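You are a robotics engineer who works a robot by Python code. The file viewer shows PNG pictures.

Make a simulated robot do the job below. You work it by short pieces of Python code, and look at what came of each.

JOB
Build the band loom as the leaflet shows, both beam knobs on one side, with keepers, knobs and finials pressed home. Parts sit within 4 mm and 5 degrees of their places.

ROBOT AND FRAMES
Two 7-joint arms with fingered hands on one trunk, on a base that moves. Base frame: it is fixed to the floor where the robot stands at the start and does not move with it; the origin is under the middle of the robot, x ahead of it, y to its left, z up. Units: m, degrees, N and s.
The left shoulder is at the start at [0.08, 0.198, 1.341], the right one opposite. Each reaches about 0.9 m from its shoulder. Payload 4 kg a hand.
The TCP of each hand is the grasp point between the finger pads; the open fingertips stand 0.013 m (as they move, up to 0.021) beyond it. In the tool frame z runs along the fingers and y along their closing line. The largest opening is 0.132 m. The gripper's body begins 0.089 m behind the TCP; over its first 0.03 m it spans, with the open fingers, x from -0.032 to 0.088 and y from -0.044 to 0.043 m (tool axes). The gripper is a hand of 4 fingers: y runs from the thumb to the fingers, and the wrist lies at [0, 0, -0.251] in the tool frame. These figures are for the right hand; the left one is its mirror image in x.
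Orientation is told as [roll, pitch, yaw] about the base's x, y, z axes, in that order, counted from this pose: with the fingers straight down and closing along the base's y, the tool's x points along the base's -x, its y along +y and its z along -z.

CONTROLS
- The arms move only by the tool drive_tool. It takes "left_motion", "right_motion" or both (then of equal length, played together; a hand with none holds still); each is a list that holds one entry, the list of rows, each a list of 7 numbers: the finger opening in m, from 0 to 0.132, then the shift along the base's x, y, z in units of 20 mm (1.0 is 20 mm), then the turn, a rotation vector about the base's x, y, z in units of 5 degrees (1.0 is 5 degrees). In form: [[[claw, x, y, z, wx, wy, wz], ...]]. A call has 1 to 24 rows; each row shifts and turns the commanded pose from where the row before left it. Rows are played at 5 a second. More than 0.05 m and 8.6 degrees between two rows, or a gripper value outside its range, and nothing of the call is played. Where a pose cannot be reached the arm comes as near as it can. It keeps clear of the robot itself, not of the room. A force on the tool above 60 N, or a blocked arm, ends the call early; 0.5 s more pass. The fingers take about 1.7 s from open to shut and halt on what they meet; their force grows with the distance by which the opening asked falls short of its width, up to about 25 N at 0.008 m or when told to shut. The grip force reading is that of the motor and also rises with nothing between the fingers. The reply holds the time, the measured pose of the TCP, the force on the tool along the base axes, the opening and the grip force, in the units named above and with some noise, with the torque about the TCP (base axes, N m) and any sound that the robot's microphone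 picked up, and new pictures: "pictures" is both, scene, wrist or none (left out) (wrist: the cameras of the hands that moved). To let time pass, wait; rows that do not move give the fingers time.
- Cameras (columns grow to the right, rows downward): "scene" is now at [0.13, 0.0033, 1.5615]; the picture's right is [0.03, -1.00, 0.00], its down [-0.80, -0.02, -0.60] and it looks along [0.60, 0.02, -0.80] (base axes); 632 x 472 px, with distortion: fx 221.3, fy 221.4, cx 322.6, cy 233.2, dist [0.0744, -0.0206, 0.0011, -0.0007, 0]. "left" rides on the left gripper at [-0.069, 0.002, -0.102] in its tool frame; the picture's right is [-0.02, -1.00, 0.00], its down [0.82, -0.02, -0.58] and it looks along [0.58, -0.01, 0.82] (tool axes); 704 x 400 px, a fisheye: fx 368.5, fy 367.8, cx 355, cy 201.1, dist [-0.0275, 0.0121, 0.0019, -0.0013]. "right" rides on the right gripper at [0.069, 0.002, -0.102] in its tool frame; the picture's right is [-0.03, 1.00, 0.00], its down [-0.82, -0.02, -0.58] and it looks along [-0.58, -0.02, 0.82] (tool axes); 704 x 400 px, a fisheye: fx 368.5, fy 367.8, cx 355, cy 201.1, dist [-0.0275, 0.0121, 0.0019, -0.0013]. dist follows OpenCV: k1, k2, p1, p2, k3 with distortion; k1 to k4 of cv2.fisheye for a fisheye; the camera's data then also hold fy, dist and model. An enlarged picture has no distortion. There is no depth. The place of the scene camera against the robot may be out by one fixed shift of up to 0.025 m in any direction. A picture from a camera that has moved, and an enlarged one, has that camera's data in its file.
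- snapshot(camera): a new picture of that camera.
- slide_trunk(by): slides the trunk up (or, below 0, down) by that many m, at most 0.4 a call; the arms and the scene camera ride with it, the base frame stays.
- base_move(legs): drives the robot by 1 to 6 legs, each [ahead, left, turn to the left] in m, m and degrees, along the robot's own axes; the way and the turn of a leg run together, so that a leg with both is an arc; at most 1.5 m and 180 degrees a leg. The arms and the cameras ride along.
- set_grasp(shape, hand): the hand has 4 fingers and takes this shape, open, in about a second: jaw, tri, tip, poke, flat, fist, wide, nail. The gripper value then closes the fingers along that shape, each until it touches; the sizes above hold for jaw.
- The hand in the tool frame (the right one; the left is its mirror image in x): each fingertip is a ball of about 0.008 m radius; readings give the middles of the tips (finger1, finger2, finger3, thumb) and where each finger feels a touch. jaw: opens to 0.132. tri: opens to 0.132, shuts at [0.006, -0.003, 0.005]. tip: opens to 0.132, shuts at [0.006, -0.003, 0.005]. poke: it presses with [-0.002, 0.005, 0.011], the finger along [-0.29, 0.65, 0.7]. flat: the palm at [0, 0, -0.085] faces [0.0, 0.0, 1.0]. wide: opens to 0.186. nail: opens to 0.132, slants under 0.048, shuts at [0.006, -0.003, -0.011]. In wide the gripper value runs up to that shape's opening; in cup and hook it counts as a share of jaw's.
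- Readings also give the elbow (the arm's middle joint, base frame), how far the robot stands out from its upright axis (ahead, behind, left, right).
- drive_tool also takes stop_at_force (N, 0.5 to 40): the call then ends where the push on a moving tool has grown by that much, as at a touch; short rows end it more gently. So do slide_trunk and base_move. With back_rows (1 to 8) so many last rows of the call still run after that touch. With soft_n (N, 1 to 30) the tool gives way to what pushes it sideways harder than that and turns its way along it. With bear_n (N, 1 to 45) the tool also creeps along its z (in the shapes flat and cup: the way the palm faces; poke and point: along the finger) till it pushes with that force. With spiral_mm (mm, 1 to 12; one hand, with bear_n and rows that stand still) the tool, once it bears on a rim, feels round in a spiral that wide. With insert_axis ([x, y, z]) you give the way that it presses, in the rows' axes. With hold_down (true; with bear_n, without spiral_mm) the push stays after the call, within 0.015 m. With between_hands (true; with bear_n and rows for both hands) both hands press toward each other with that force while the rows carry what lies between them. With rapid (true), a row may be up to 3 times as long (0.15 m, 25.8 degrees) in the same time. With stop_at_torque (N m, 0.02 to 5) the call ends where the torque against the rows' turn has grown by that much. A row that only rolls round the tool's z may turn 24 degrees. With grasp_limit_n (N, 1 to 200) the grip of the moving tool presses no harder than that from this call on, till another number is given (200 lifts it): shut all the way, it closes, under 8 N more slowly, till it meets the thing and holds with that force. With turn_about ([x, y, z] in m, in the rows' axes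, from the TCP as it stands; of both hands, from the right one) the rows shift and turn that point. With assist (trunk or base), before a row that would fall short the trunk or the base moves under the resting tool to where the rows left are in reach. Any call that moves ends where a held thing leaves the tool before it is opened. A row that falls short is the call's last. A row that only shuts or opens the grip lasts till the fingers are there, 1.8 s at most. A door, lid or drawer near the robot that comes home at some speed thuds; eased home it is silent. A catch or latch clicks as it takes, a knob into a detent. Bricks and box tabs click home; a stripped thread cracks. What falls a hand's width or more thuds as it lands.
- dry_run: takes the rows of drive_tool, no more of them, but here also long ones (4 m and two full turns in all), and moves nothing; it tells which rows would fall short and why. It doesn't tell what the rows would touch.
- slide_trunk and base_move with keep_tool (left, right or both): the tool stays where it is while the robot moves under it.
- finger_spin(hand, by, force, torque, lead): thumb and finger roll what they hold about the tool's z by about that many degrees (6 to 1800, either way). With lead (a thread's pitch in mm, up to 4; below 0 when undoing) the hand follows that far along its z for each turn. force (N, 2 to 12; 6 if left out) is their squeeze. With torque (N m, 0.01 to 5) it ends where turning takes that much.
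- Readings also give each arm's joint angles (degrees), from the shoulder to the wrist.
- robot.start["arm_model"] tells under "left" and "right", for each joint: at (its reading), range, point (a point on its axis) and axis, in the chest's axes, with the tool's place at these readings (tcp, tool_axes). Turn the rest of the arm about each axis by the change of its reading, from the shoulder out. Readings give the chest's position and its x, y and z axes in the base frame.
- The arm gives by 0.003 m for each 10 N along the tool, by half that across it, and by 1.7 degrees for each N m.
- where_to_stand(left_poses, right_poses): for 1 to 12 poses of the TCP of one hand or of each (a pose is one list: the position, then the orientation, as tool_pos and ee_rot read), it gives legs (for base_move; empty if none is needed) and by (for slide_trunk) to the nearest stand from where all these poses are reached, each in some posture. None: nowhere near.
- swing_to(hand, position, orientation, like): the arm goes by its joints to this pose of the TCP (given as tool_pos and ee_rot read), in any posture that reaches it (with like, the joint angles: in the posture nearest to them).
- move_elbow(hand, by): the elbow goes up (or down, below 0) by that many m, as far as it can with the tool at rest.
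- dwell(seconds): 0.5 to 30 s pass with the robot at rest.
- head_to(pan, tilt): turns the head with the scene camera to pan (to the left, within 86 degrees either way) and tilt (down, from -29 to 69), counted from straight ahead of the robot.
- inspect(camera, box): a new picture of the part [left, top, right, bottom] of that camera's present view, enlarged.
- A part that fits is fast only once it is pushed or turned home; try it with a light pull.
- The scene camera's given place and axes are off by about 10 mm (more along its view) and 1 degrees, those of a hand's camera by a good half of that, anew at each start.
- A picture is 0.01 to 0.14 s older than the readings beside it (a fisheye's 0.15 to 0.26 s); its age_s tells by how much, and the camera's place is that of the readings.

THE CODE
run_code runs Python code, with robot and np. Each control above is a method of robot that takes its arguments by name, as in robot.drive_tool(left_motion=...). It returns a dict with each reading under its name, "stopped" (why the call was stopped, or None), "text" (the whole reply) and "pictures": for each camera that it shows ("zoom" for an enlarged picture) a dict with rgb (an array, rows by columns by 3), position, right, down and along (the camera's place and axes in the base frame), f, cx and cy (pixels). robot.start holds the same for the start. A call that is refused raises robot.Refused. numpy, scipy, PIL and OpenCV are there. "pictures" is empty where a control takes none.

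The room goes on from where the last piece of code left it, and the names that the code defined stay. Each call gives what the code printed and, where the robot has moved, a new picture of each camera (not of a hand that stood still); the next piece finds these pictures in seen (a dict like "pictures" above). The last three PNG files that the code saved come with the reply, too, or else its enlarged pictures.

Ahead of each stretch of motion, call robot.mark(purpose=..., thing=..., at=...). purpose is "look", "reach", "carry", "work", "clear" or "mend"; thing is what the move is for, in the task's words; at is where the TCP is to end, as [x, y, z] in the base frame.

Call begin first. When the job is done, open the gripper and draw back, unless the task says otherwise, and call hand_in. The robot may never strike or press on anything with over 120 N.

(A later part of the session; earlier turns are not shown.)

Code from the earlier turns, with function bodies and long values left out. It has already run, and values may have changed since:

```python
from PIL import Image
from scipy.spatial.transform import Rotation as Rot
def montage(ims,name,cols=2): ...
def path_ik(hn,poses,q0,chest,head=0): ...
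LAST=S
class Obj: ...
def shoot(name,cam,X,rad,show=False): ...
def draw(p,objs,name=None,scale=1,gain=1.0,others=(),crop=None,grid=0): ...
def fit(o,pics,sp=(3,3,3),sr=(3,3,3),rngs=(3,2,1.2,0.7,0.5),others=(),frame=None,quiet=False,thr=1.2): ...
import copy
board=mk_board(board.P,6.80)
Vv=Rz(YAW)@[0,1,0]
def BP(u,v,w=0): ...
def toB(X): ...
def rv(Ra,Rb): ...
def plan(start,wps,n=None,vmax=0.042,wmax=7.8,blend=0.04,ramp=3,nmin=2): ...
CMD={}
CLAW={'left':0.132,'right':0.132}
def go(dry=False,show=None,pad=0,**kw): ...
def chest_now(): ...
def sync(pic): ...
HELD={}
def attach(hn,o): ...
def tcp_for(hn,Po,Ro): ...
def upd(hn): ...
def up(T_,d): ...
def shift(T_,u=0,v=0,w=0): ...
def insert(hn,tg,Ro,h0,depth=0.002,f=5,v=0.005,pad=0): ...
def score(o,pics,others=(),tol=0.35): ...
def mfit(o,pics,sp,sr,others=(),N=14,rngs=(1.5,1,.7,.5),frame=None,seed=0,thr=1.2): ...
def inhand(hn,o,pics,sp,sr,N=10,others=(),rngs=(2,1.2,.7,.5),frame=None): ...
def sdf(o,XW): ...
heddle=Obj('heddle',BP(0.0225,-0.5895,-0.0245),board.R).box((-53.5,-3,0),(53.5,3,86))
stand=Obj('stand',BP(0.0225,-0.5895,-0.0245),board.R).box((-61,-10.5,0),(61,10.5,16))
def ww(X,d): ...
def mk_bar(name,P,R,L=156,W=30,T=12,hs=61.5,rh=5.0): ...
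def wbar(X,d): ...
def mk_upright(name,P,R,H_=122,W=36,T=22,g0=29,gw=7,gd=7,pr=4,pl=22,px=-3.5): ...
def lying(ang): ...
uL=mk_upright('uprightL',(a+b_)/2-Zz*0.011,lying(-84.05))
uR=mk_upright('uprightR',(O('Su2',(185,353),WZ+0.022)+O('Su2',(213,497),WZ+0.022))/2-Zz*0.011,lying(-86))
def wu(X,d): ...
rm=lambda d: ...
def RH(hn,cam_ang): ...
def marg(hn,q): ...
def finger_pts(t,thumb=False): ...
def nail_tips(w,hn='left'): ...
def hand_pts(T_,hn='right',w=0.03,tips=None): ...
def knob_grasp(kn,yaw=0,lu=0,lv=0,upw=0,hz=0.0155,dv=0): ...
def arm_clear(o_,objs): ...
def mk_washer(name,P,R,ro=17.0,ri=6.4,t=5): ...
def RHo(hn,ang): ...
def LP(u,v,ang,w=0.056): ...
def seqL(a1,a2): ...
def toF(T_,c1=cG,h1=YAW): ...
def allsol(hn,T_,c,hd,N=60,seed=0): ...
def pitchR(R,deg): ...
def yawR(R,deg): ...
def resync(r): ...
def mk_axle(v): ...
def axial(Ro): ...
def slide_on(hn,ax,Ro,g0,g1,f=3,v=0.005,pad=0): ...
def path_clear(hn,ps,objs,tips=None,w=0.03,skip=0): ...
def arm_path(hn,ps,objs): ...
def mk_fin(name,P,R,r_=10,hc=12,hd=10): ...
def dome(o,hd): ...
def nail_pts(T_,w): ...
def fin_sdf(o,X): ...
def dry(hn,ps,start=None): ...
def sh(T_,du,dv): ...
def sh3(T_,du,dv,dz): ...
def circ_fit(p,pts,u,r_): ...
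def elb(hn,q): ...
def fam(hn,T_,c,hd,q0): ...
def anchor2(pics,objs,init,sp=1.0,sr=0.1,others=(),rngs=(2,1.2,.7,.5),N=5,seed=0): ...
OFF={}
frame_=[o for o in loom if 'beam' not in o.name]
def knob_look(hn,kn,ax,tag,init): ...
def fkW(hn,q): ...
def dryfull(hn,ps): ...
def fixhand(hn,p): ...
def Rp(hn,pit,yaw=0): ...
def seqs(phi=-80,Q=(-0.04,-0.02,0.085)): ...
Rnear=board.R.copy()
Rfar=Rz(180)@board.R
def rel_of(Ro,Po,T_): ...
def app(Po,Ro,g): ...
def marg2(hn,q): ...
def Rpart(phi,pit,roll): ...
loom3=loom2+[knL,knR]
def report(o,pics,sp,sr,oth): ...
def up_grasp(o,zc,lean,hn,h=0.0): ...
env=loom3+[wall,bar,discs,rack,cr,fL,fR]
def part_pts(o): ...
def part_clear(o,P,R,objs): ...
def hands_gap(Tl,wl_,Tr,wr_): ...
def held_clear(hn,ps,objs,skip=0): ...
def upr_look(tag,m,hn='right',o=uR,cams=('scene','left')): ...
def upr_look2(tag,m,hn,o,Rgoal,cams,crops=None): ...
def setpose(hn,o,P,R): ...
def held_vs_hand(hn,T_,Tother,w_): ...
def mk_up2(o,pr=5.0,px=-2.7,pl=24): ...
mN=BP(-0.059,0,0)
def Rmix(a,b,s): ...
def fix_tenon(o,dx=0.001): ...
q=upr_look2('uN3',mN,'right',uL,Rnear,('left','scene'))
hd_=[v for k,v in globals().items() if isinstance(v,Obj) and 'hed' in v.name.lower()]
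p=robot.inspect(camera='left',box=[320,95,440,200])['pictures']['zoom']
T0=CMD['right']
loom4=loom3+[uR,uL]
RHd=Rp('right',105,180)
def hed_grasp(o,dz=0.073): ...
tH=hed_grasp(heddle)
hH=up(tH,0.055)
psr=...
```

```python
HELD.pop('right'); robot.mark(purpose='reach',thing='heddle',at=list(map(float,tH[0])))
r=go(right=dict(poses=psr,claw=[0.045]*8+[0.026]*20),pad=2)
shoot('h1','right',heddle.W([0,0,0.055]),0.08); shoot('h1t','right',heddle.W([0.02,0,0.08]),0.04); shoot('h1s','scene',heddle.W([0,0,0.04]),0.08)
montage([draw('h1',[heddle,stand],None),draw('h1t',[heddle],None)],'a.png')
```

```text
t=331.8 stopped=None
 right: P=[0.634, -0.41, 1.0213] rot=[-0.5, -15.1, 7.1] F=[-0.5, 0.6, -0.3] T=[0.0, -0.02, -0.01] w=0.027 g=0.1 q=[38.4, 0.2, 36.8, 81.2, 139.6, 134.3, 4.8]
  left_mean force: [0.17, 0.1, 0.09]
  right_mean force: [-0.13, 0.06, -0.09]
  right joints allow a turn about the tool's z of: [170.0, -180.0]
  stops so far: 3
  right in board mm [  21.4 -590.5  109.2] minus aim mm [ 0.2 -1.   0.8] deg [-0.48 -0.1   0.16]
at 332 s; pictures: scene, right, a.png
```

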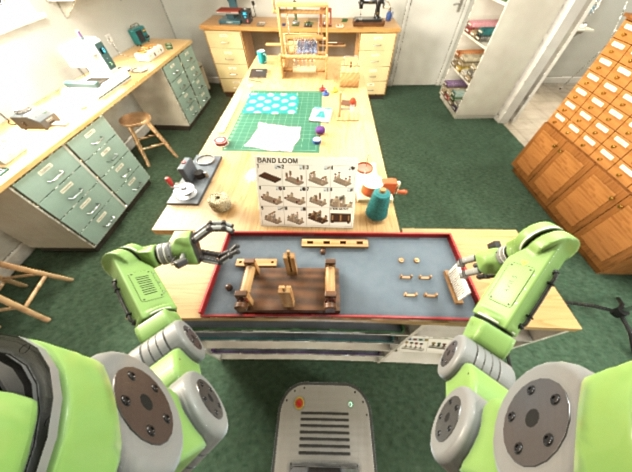

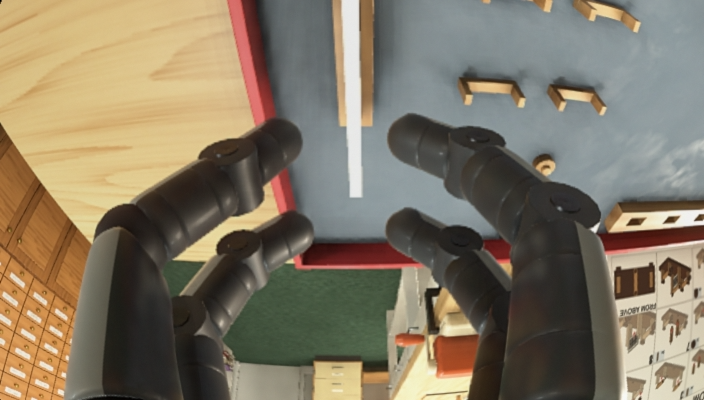

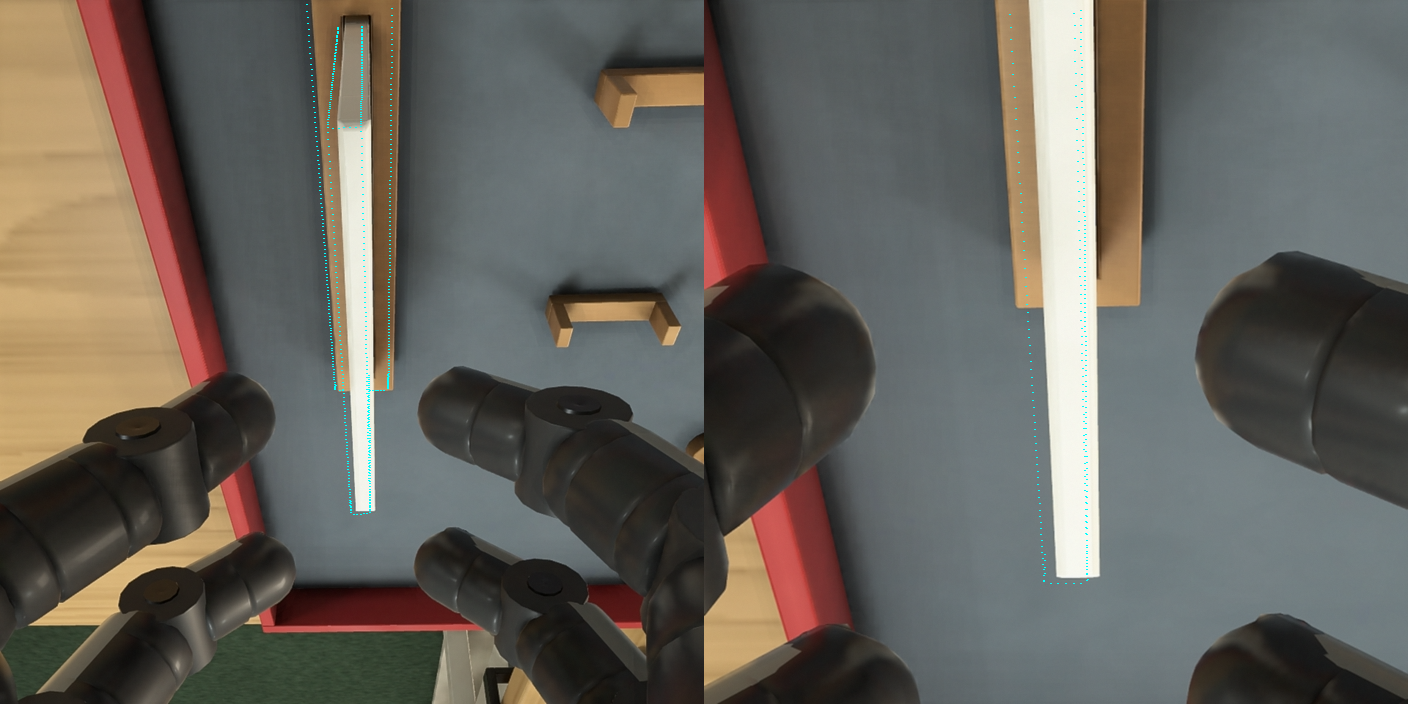

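```python
sync('h1')
def mk_hed(P,R,L=106.5,H_=85.5,T=6): o=Obj('heddle',P,R); o.box((-L/2,-T/2,0),(L/2,T/2,H_)); return o
shoot('h1sw','scene',board.P,0.19); anchor2(['h1sw'],[board],OFF['scene'],others=loom4,N=3)
res=[]
for L in(106,107,108):
    for H_ in(84,85,86):
        o=mk_hed(heddle.P+Vv*0.0018,heddle.R,L,H_); fit(o,['h1','h1t','h1s'],(1.5,1.5,1.5),(0.7,0.2,0.5),others=[stand],quiet=True,rngs=(1.5,1,.7,.5)); res.append((round(score(o,['h1','h1t','h1s'],[stand]),3),L,H_,o))
res.sort(key=lambda a:-a[0])
for a in res[:4]: print(a[:3],np.round(toB(a[3].P)*1000,1),np.round(np.degrees(rv(board.R,a[3].R))@board.R,2))
heddle=res[0][3]
montage([draw('h1',[heddle],None,others=[stand]),draw('h1s',[heddle],None,others=[stand])],'a.png')
tH=hed_grasp(heddle,0.072)
ps=plan(CMD['right'],[up(tH,0.025),tH],vmax=0.018,ramp=2,blend=0.02)
r=go(right=dict(poses=ps+[ps[-1]]*4,claw=[0.026]*(len(ps)+1)+[0.0]*3),grasp_limit_n=14); print(r['right_fingertips'])
shoot('h2','right',heddle.W([0,0,0.07]),0.065); shoot('h2s','scene',heddle.W([0,0,0.04]),0.08)
```

```text
sync right true-cmd mm [-0.98 -0.    0.66] deg [-0.46 -0.1   0.16]
anchor ('scene', 331.8) mm [-0.42  0.52 -0.1 ] deg [-0.03 -0.02 -0.01] n 330 med 0.1 score 253
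(np.float64(0.814), 107, 86) [  20.9 -587.5  -24.3] [ 0.11 -0.01  0.01]
(np.float64(0.813), 107, 84) [  20.9 -587.5  -22.3] [ 0.12 -0.    0.01]
(np.float64(0.811), 107, 85) [  20.9 -587.5  -23.3] [ 0.12 -0.    0.01]
(np.float64(0.811), 108, 86) [  21.3 -587.5  -24.3] [ 0.13  0.05 -0.03]
t=335.2 stopped=None
 right: P=[0.632, -0.4056, 0.9641] rot=[0.0, -15.0, 6.4] F=[-0.3, 0.4, -0.1] T=[0.04, -0.01, -0.02] w=0.0015 g=13.9 q=[38.3, 0.7, 29.2, 80.7, 147.3, 122.0, 12.1]
  left_mean force: [0.04, -0.09, -0.16]
  right_mean force: [-0.08, 0.03, 0.13]
  right_touch: [[0.0183, 0.0016, 0.0045], [-0.0178, 0.0026, 0.0046], [-0.0183, -0.0028, 0.0042], [0.0193, -0.0029, 0.0043]]
  right joints allow a turn about the tool's z of: [160.0, -190.0]
  stops so far: 3
  right in board mm [  19.9 -585.9   52. ] minus aim mm [ 0.3  1.8 -0.5] deg [-0.11  0.01 -0.42]
[[0.0181, 0.0058, 0.0052], [-0.0187, 0.0081, 0.0051], [-0.0185, -0.009, 0.0044], [0.0186, -0.0082, 0.0037]]
at 335 s; pictures: scene, right, a.png
```

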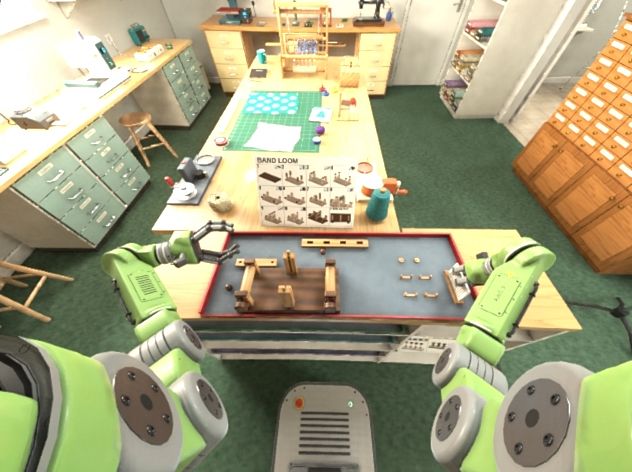

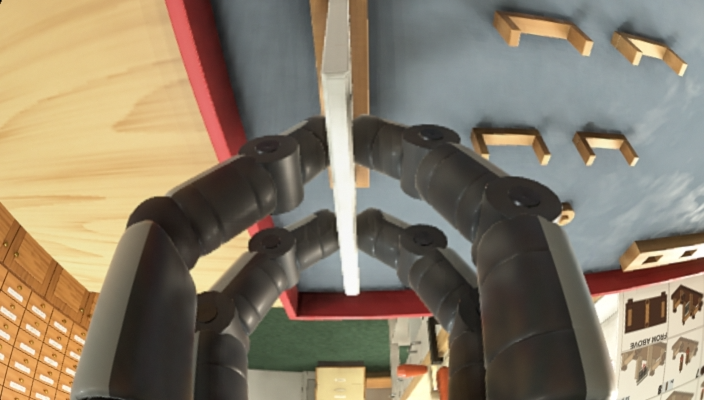

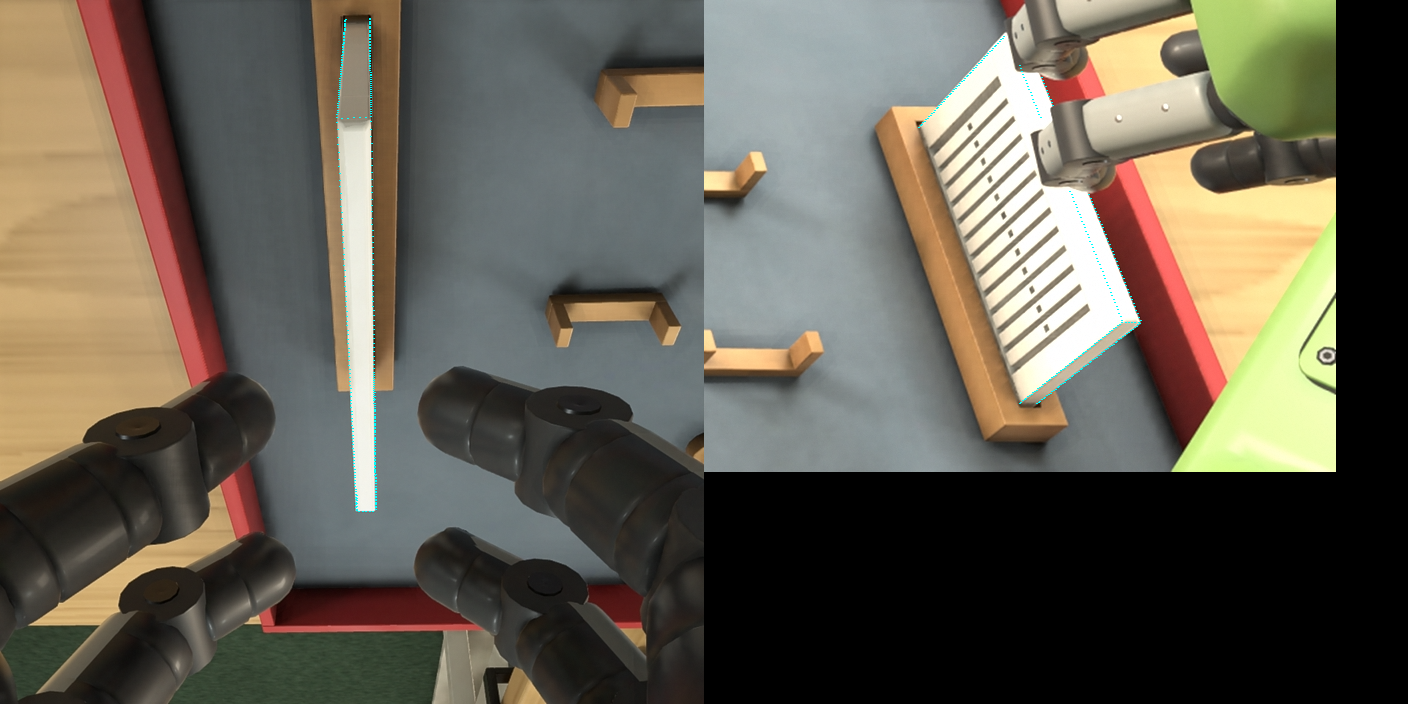

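```python
import inspect as _i
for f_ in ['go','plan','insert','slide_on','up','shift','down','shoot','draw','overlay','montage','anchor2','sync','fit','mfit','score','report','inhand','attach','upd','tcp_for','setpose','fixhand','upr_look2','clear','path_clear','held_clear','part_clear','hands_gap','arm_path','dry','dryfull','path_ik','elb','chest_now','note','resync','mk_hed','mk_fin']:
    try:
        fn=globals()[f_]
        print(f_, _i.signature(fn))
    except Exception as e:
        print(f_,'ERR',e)
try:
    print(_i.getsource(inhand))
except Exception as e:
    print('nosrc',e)
print(HELD.keys(), CLAW, {k:(toB(v[0])*1000).round(1) for k,v in CMD.items()})
print(type(heddle), [a for a in dir(heddle) if not a.startswith('__')] if not isinstance(heddle,dict) else heddle.keys())
```

```text
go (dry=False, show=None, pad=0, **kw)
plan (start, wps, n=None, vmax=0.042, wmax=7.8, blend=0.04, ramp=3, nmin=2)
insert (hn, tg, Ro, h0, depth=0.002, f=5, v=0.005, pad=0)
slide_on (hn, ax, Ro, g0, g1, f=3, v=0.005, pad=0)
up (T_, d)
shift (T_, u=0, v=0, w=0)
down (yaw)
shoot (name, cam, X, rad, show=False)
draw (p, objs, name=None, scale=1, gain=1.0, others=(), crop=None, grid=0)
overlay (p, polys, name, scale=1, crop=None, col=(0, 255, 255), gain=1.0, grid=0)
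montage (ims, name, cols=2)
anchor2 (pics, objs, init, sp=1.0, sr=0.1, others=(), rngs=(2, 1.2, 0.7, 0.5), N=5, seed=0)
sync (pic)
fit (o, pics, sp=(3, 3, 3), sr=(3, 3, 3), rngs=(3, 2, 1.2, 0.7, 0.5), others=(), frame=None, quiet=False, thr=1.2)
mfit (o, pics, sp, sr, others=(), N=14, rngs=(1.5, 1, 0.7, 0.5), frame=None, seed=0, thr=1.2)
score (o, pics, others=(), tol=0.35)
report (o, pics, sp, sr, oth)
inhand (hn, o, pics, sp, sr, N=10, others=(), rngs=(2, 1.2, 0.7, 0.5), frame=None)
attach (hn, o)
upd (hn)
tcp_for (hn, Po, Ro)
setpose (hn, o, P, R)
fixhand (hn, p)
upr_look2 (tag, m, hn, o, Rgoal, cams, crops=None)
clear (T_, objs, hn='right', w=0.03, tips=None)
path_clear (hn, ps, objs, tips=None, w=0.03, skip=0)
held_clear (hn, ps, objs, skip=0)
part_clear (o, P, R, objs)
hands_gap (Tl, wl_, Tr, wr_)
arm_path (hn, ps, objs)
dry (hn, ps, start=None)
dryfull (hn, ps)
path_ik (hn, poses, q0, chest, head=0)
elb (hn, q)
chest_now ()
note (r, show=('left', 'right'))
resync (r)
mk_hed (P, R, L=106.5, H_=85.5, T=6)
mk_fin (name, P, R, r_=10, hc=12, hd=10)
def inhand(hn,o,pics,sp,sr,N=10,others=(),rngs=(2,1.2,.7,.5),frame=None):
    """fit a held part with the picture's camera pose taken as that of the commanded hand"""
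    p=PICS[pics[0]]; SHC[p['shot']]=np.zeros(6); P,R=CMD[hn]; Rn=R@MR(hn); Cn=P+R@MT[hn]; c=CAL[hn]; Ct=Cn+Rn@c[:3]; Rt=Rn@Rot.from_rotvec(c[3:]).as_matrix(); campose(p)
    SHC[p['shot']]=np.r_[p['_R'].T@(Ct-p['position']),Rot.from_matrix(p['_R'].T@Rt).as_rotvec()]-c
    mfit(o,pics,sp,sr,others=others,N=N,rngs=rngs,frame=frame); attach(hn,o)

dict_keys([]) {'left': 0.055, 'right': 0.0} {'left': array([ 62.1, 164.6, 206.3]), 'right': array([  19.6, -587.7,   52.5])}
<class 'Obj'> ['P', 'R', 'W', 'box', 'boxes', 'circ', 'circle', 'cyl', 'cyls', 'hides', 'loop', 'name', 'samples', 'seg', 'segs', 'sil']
at 335 s; pictures: none, as the robot has not moved
```

```python
print(toB(heddle.P)*1000, np.round(heddle.R.T@board.R,3), heddle.boxes)
montage([draw('h2',[heddle,stand],None,gain=1.5),draw('h2s',[heddle,stand],None,gain=1.5)],'a.png')
```

```text
[  20.9216 -587.5339  -24.3047] [[ 1.     0.     0.   ]
 [-0.     1.     0.002]
 [-0.    -0.002  1.   ]] [(array([-0.0535, -0.003 ,  0.    ]), array([0.0535, 0.003 , 0.086 ]))]
at 335 s; pictures: a.png
```

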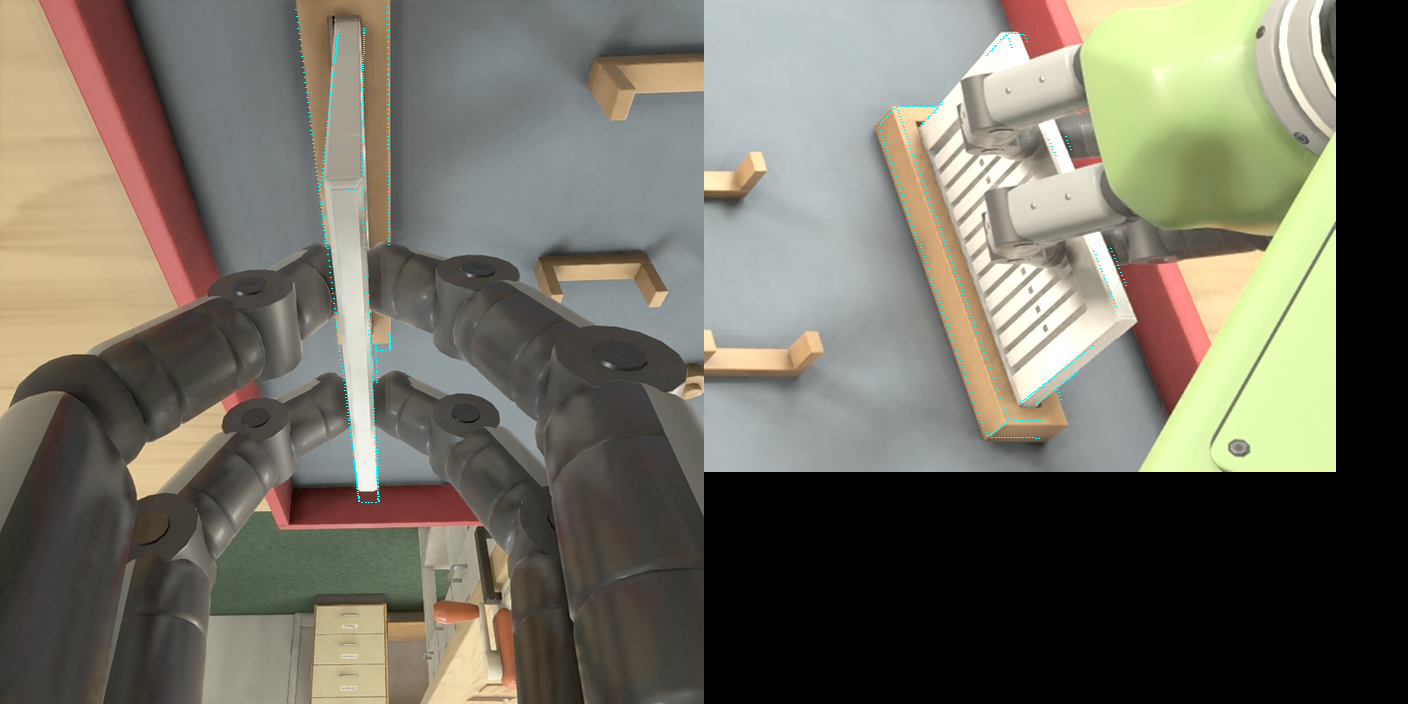

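```python
hed0=copy.copy(heddle)
shoot('h3','right',heddle.W([-0.05,0,0.06]),0.05)
shoot('h4','right',heddle.W([0.03,0,0.08]),0.04)
inhand('right',heddle,['h2','h3','h4'],(3,1,2),(1,1,1),N=14,others=[stand])
print(toB(heddle.P)*1000, np.round(np.degrees(rv(board.R,heddle.R))@board.R,2))
montage([draw(k,[heddle],None,gain=1.2) for k in('h3','h4')],'a.png')
print({k:v for k,v in LAST.items() if k.startswith('right')})
```

```text
score 0.836 mm [-1.69 -1.53 -0.79] deg [-0.82  0.91  0.04]
   score 0.835 mm [-1.63 -1.53 -0.82] deg [-0.82  0.95  0.04]
   score 0.834 mm [-1.81 -1.53 -0.67] deg [-0.83  1.17  0.04]
 in hand mm [20.47 -1.53 74.87]
[  19.2298 -589.0609  -25.0978] [-0.71  0.9   0.05]
{'right_tool_pos': [0.632, -0.4056, 0.9641], 'right_ee_rot': [0.0, -15.0, 6.4], 'right_force': [-0.3, 0.4, -0.1], 'right_mean force': [-0.08, 0.03, 0.13], 'right_ft_torque': [0.04, -0.01, -0.02], 'right_gripper_width': 0.0015, 'right_grip_force': 13.9, 'right_shape': 'jaw', 'right_fingertips': [[0.0181, 0.0058, 0.0052], [-0.0187, 0.0081, 0.0051], [-0.0185, -0.009, 0.0044], [0.0186, -0.0082, 0.0037]], 'right_touch': [[0.0183, 0.0016, 0.0045], [-0.0178, 0.0026, 0.0046], [-0.0183, -0.0028, 0.0042], [0.0193, -0.0029, 0.0043]], 'right_joint angles': [38.3, 0.7, 29.2, 80.7, 147.3, 122.0, 12.1], 'right_elbow': [0.309, -0.2552, 1.1342], "right joints allow a turn about the tool's z of": [160.0, -190.0]}
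at 335 s; pictures: a.png
```

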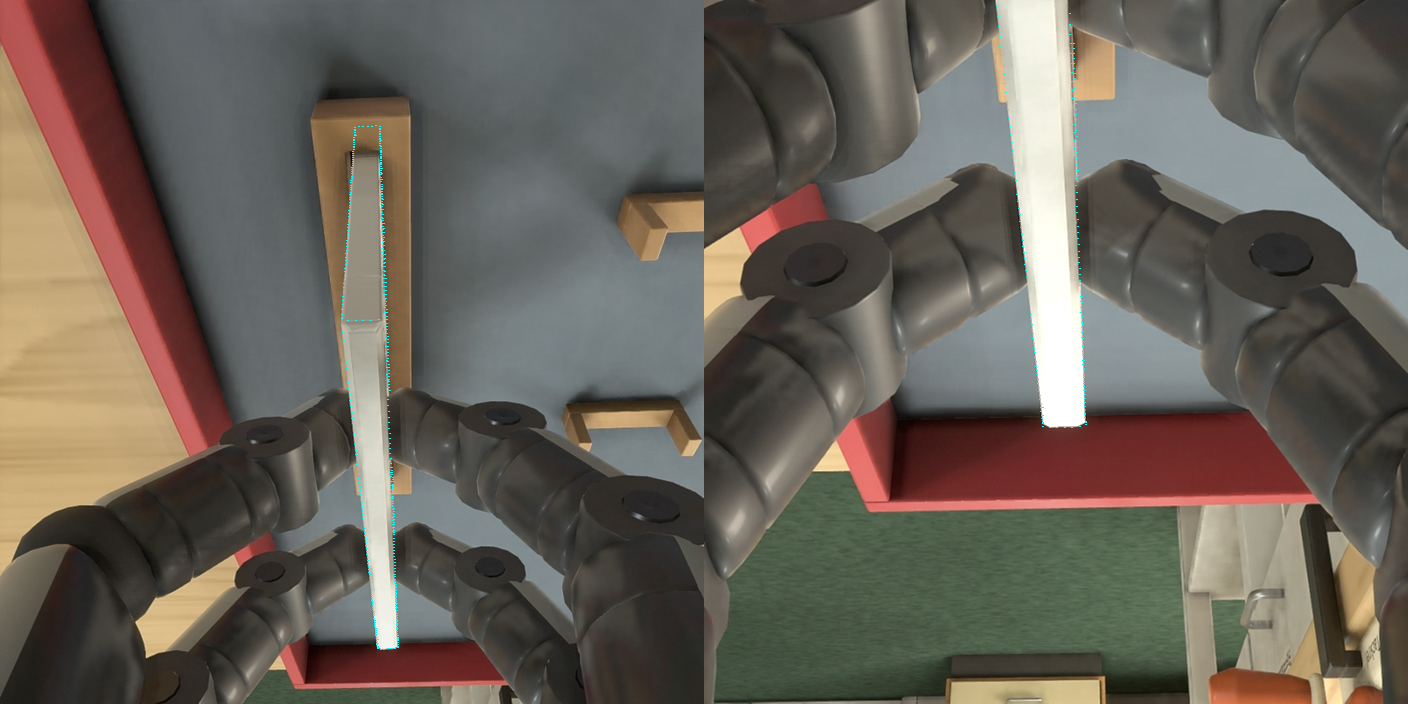

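```python
heddle.R=Rot.from_rotvec(board.R@np.radians([-0.5,0.3,0.05])).as_matrix()@board.R
attach('right',heddle)
HG=BP(0,0,0.029)
T0=CMD['right']
Tl1=up(T0,0.035)
Tover=tcp_for('right',BP(0,0,0.152),board.R)
Tmid=tcp_for('right',BP(0.005,-0.30,0.150),board.R)
Tpre=tcp_for('right',BP(0,0,0.130),board.R)
ps_a=plan(T0,[Tl1],vmax=0.012,ramp=2)
ps=plan(T0,[up(T0,0.06),Tmid,Tover],blend=0.03)
print(len(ps),dryfull('right',ps))
o=arm_path('right',ps,loom4+env)
print(held_clear('right',ps,loom4+env,skip=2))
print(path_clear('right',ps,loom4+env,w=0.006))
print(min(hands_gap(CMD['left'],0.055,T_,0.006) for T_ in ps))
print([np.round(toB(T_[0])*1000).tolist() for T_ in ps])
print(np.round(CMD['left'][1].T@board.R,2))
ps2=plan(Tover,[tcp_for('right',HG,board.R)])
print(path_clear('right',ps2,loom4+env,w=0.006), min(hands_gap(CMD['left'],0.055,T_,0.006) for T_ in ps2))
```

```text
in hand mm [20.47 -1.53 74.87]
19 every row is in reach
 worst 0.1 min margin 1 arm clear 196 end q [-47.   7.  56.  66.  97. 161.  59.] max dq 8.0
{'uprightR': (9.4, 18), 'uprightL': (9.7, 18)}
{}
113.6
[[20.0, -588.0, 59.0], [20.0, -588.0, 80.0], [19.0, -577.0, 112.0], [17.0, -541.0, 131.0], [15.0, -502.0, 147.0], [13.0, -464.0, 162.0], [11.0, -425.0, 177.0], [9.0, -387.0, 193.0], [7.0, -349.0, 208.0], [6.0, -310.0, 222.0], [4.0, -269.0, 228.0], [4.0, -227.0, 228.0], [3.0, -186.0, 228.0], [2.0, -144.0, 229.0], [2.0, -103.0, 229.0], [1.0, -61.0, 229.0], [0.0, -27.0, 229.0], [0.0, -6.0, 230.0], [-0.0, 1.0, 230.0]]
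[[ 0.82  0.38 -0.42]
 [ 0.43  0.07  0.9 ]
 [ 0.37 -0.92 -0.1 ]]
{'uprightR': (21.3, 4), 'uprightL': (17.8, 5)} 94.9
at 335 s; pictures: scene
```

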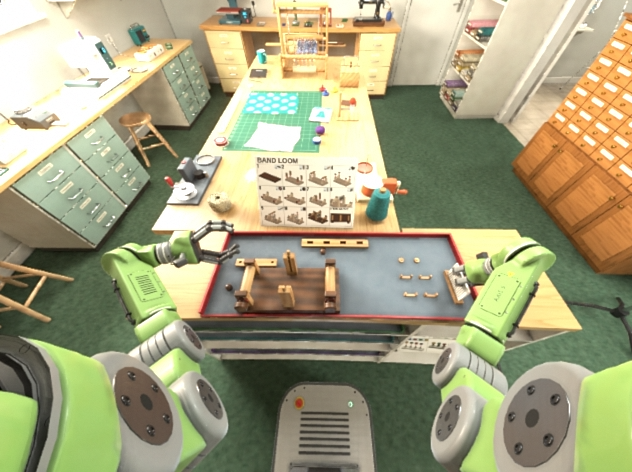

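```python
c,hd=chest_now()
for h in(0.152,0.14,0.13,0.125):
    for v_ in(0,-0.03):
        Tq=tcp_for('right',BP(0,v_,h),board.R)
        ps=plan(T0,[up(T0,0.06),tcp_for('right',BP(0.005,-0.30,h),board.R),Tq],blend=0.03)
        o=path_ik('right',ps,LAST['right_joint angles'],c,hd)
        print(h,v_,np.round(o[-1][0]),round(marg('right',o[-1][0]),1),elb('right',o[-1][0])[:3])
print([j['range'] for j in robot.start['arm_model']['right']['joints']] if 'joints' in robot.start['arm_model']['right'] else robot.start['arm_model']['right'].keys())
print(toB(uR.P)*1000,toB(uL.P)*1000,np.round(np.degrees(rv(Rnear,uL.R))@board.R,2),np.round(np.degrees(rv(Rfar,uR.R))@board.R,2))
```

```text
0.152 0 [-47.   7.  57.  66.  97. 160.  60.] 3.5 [[79.0, -198.0, 0.0], [92.0, -184.0, -167.0], [204.0, -62.0, -210.0]]
0.152 -0.03 [-45.   0.  62.  67.  96. 162.  56.] 2.4 [[79.0, -198.0, 0.0], [79.0, -198.0, -168.0], [197.0, -82.0, -214.0]]
0.14 0 [-47.   8.  51.  70.  97. 160.  60.] 3.9 [[79.0, -198.0, 0.0], [94.0, -182.0, -166.0], [204.0, -62.0, -222.0]]
0.14 -0.03 [-45.   1.  57.  71.  97. 162.  56.] 2.5 [[79.0, -198.0, 0.0], [82.0, -195.0, -168.0], [197.0, -82.0, -226.0]]
0.13 0 [-47.   9.  47.  73.  98. 160.  60.] 4.4 [[79.0, -198.0, 0.0], [96.0, -179.0, -166.0], [204.0, -62.0, -231.0]]
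0.13 -0.03 [-45.   3.  52.  75.  97. 161.  56.] 2.7 [[79.0, -198.0, 0.0], [84.0, -193.0, -168.0], [197.0, -82.0, -235.0]]
0.125 0 [-47.   9.  44.  75.  98. 159.  61.] 4.6 [[79.0, -198.0, 0.0], [97.0, -178.0, -165.0], [204.0, -63.0, -236.0]]
0.125 -0.03 [-45.   3.  49.  76.  97. 161.  56.] 2.9 [[79.0, -198.0, 0.0], [86.0, -191.0, -167.0], [197.0, -82.0, -240.0]]
dict_keys(['at', 'range', 'point', 'axis', 'slides', 'tcp', 'tool_axes'])
[59.2887  0.0806  0.2189] [-59.  -0.   0.] [0. 0. 0.] [-0.1  -0.14  0.72]
at 335 s; pictures: none, as the robot has not moved
```

```python
Tover=tcp_for('right',BP(0,0,0.150),board.R)
robot.mark(purpose='carry',thing='heddle',at=tcp_for('right',HG,board.R)[0].tolist())
ps=plan(T0,[up(T0,0.065),tcp_for('right',BP(0.005,-0.30,0.152),board.R),tcp_for('right',BP(0.0,-0.04,0.154),board.R),Tover],blend=0.03,ramp=4)
print(len(ps),held_clear('right',ps,loom4+env,skip=3))
r=go(right=dict(poses=ps),pad=2)
upd('right')
print(r['right_touch'])
for cam in('left','scene','right'):
    shoot('hA'+cam,cam,BP(0,0,0.15),0.09)
montage([draw('hA'+cam,[heddle,uL,uR],None,gain=1.3,others=loom3) for cam in('left','scene','right')],'a.png')
```

```text
20 {'uprightR': (7.6, 19), 'uprightL': (7.8, 19)}
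t=340.4 stopped=None
 right: P=[0.5436, 0.1745, 1.1388] rot=[0.4, -15.2, 6.5] F=[0.5, 0.4, 0.0] T=[0.0, 0.0, 0.03] w=0.0016 g=14.0 q=[-47.3, 0.8, 68.5, 55.3, 107.2, 149.2, 70.4]
  left_mean force: [0.07, -0.01, -0.12]
  right_mean force: [0.05, -0.19, -0.27]
  right_touch: [[0.018, 0.0006, 0.0047], [-0.0178, 0.0031, 0.0049], [-0.0182, -0.0034, 0.0048], [0.0188, -0.003, 0.0034]]
  right joints allow a turn about the tool's z of: [110.0, -260.0]
  stops so far: 3
  right in board mm [  0.9   0.6 226.7] minus aim mm [ 1.  -0.1 -1. ] deg [-0.23  0.11 -0.16]
[[0.018, 0.0006, 0.0047], [-0.0178, 0.0031, 0.0049], [-0.0182, -0.0034, 0.0048], [0.0188, -0.003, 0.0034]]
at 340 s; pictures: scene, right, a.png
```

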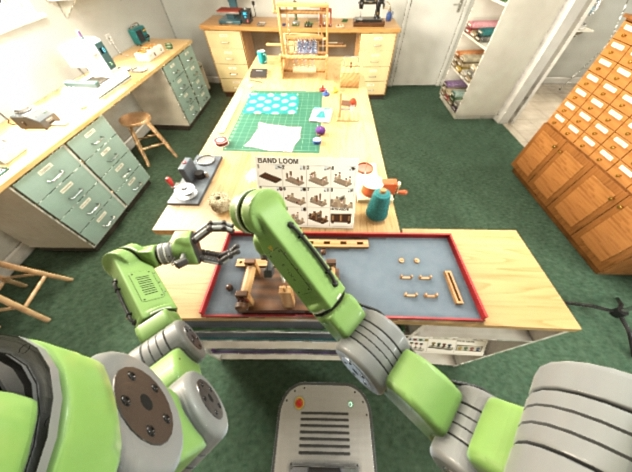

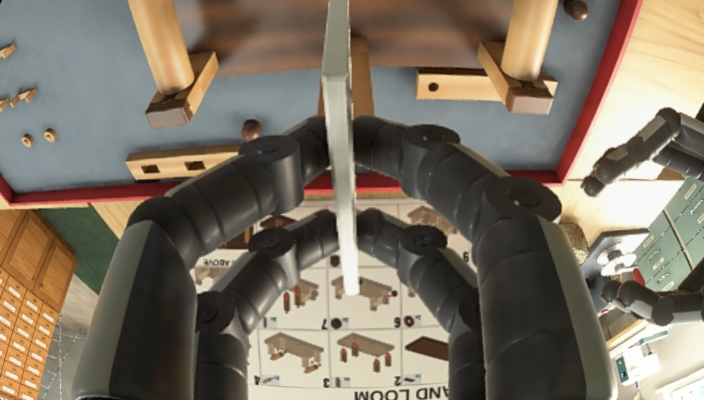

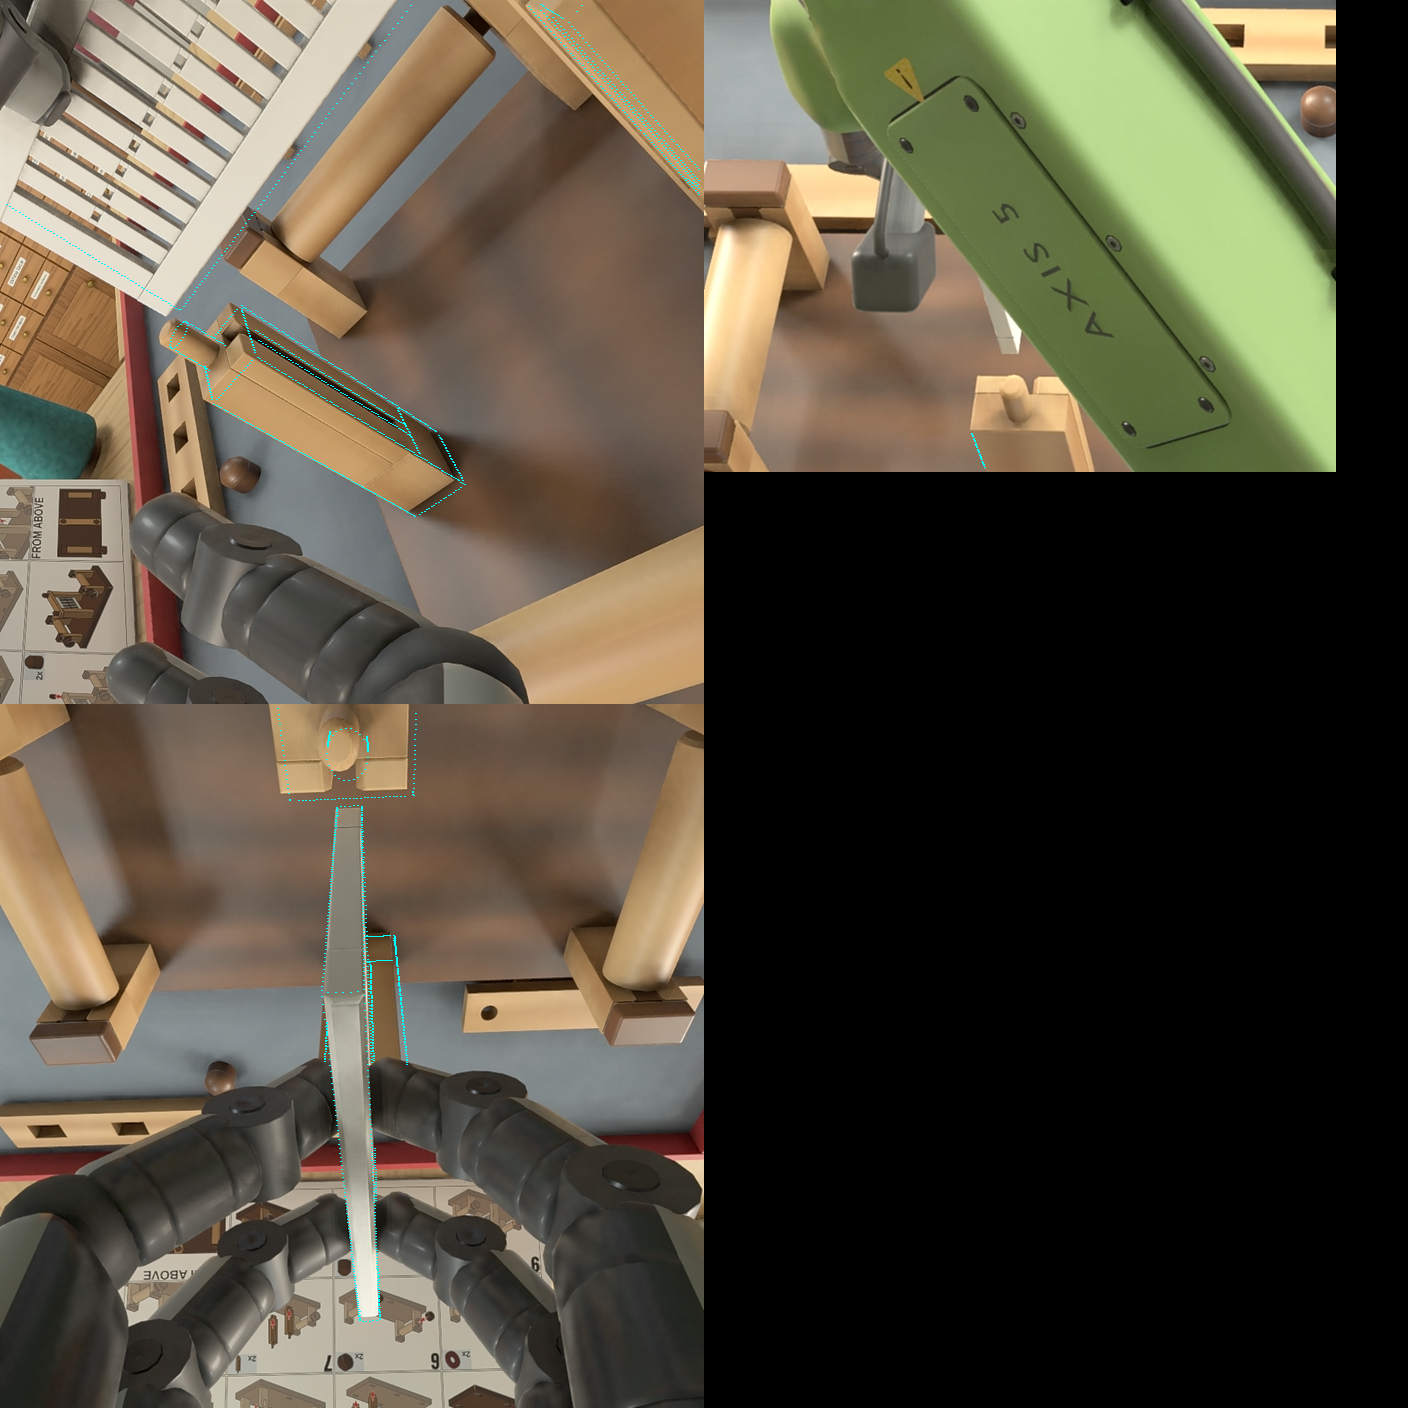

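```python
def hed_look(tag,hb):
    oth=[uL,uR,heddle]+loom3
    shoot(tag+'lw','left',board.P,0.19); shoot(tag+'lm','left',BP(0.03,0,0.08),0.09); shoot(tag+'lf','left',BP(0.055,0,hb),0.035); shoot(tag+'lh','left',BP(0,0,hb+0.04),0.07); shoot(tag+'ln','left',BP(-0.05,0,0.07),0.06)
    anchor2([tag+k for k in('lw','lm','ln')],[board],OFF.get('left',(0,0,0)),sp=1.0,sr=0.1,others=oth,N=6)
    shoot(tag+'rw','right',BP(0.02,0,0.05),0.15); shoot(tag+'rn','right',BP(-0.055,0,0.125),0.028); shoot(tag+'rh','right',heddle.W([-0.03,0,0.06]),0.06); shoot(tag+'rf','right',BP(0.07,0,0.0),0.12)
    anchor2([tag+k for k in('rw','rf')],[board]+[p for p in frame_ if p is not board],OFF.get('right',(0,0,0)),sp=1.5,sr=0.15,others=oth,N=8)
    shoot(tag+'sw','scene',board.P,0.19); shoot(tag+'sn','scene',BP(-0.055,0,0.12),0.05)
    anchor2([tag+'sw',tag+'sn'],[board],OFF.get('scene',(0,0,0)),sp=1.0,sr=0.1,others=oth,N=6)
hed_look('hB',0.15)
print([o.name for o in frame_])
montage([draw('hB'+k,[board,heddle,uL,uR]+frame_,None,gain=1.3,others=loom3) for k in('lw','rw','sw','rn')],'a.png')
```

```text
anchor ('left', 340.4) mm [-0.3   0.62 -3.86] deg [-0.07  0.03 -0.08] n 350 med 0.05 score 267
anchor ('right', 340.4) mm [ 1.15  2.23 -1.06] deg [-0.11 -0.15  0.09] n 977 med 0.14 score 595
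anchor ('scene', 340.4) mm [-0.3   0.26 -0.16] deg [-0.02 -0.01 -0.07] n 77 med 0.09 score 61
['board', 'post1', 'post2', 'post3', 'post4', 'k1', 'k2', 'k3', 'k4']
at 340 s; pictures: a.png
```

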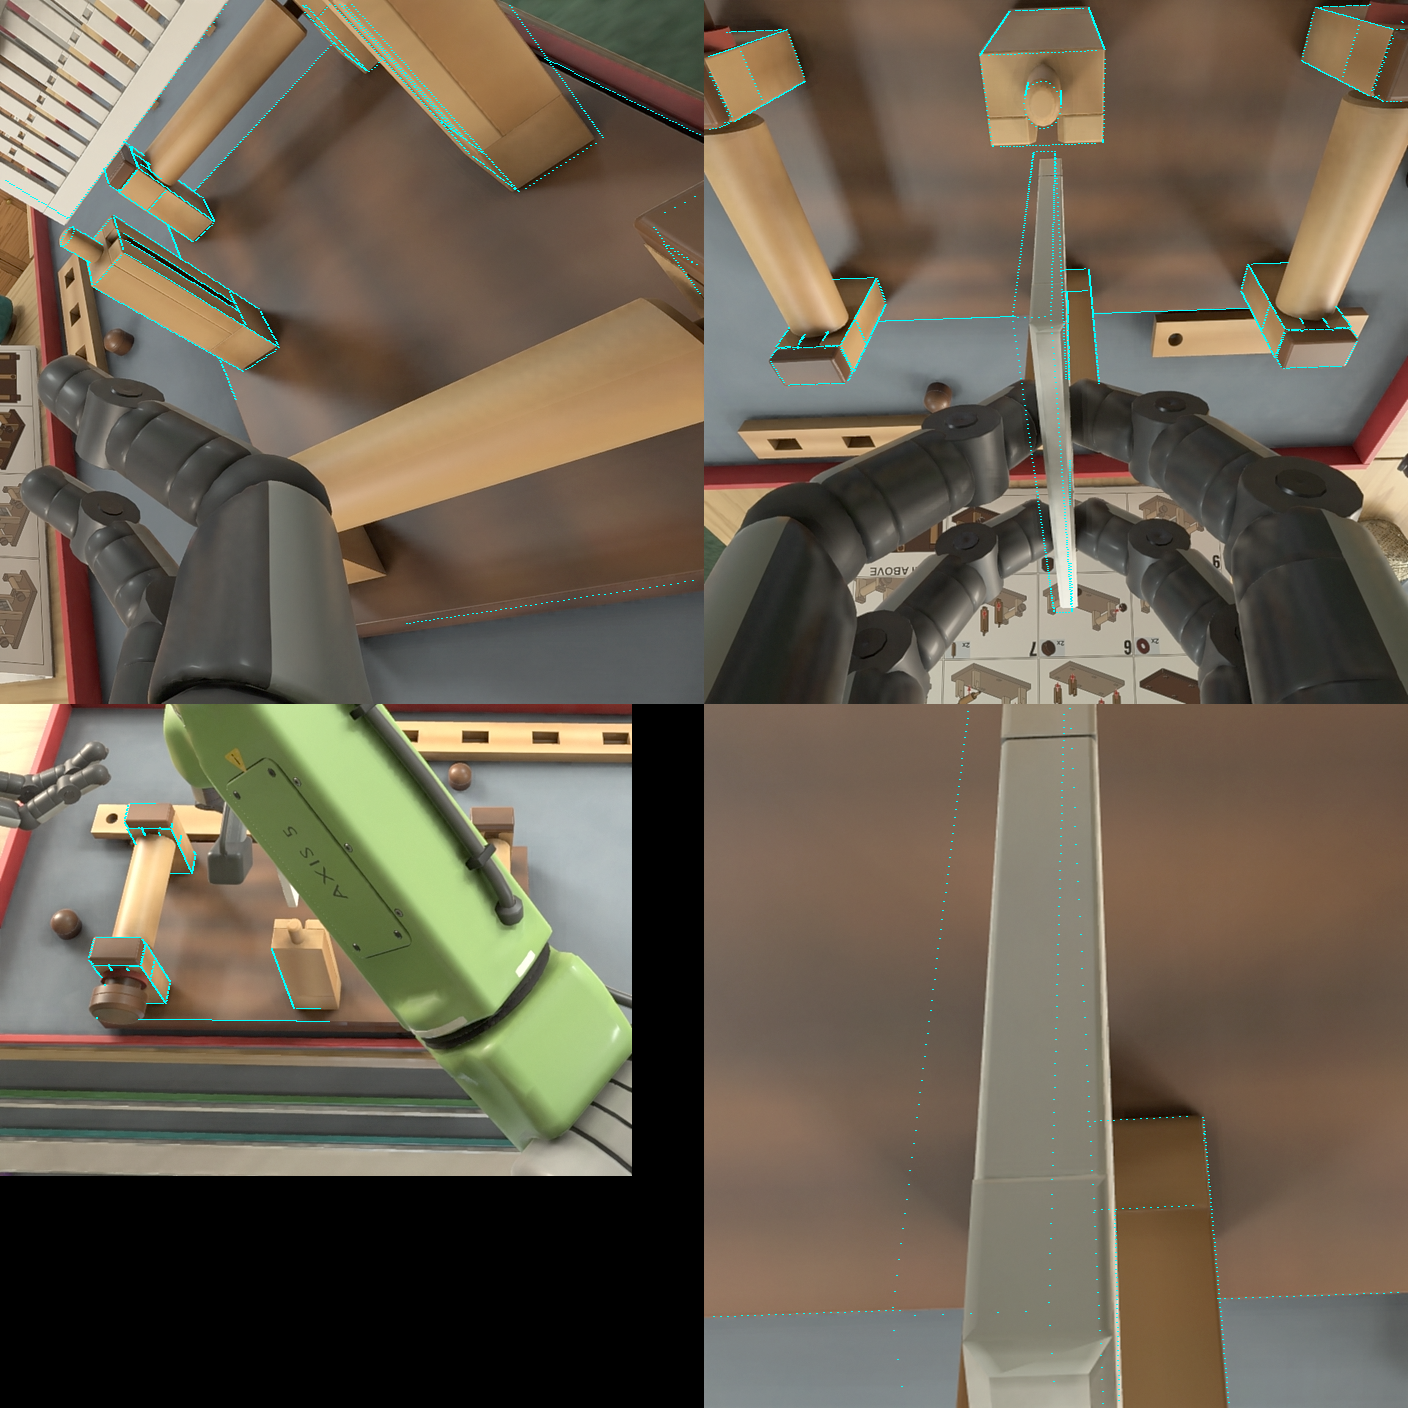

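```python
def hed_fit(tag,Pg):
    oth=[uL,uR,heddle]+loom3
    a=report(uL,[tag+'rw',tag+'ln',tag+'lw',tag+'sn'],(0.5,0.5,0.3),(1,1,1),oth)
    b=report(uR,[tag+'lf',tag+'lm',tag+'rw'],(0.5,0.5,0.3),(1,1,1),oth)
    print('near groove top',np.round(toB(a.W([0.004,0,0.1215]))*1000,2),'peg',np.round(toB(a.W([-0.003,0,0.14]))*1000,2))
    print('far groove top',np.round(toB(b.W([0.004,0,0.1215]))*1000,2),'peg',np.round(toB(b.W([-0.003,0,0.14]))*1000,2))
    q=copy.copy(heddle); mfit(q,[tag+'lf',tag+'lh',tag+'rw',tag+'rh'],(2,2,2),(0.7,0.7,0.7),others=[a,b]+loom3,N=14,rngs=(2.5,1.5,1,.7,.5))
    print('heddle',np.round(toB(q.P)*1000,2),np.round(np.degrees(rv(board.R,q.R))@board.R,2),'corners',np.round(toB(q.W([-0.0535,0,0]))*1000,2),np.round(toB(q.W([0.0535,0,0]))*1000,2))
    montage([draw(tag+k,[q,a,b],None,gain=1.3,others=loom3) for k in('lf','lh','rw','rh')],'a.png')
    return q,a,b
q,a,b=hed_fit('hB',None)
```

```text
uprightL [-59.6  -0.2   0.3] turn [-0.1  0.1 -0.2] score 0.43
uprightR [59.1  0.1  0.4] turn [0.2 0.2 0.7] score 0.61
near groove top [-55.39  -0.05 121.81] peg [-62.35  -0.01 140.32]
far groove top [ 55.28  -0.15 121.92] peg [ 62.3   -0.   140.41]
   score 0.728 mm [-0.58  1.87  0.42] deg [-0.39  0.79 -0.18]
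   score 0.728 mm [-0.67  1.87  0.44] deg [-0.39  0.86 -0.18]
   score 0.702 mm [2.88 1.86 0.36] deg [-0.38  0.83 -0.16]
heddle [ -0.58   1.87 150.42] [-0.39  0.79 -0.18] corners [-54.08   2.04 151.16] [ 52.91   1.7  149.68]
at 340 s; pictures: a.png
```

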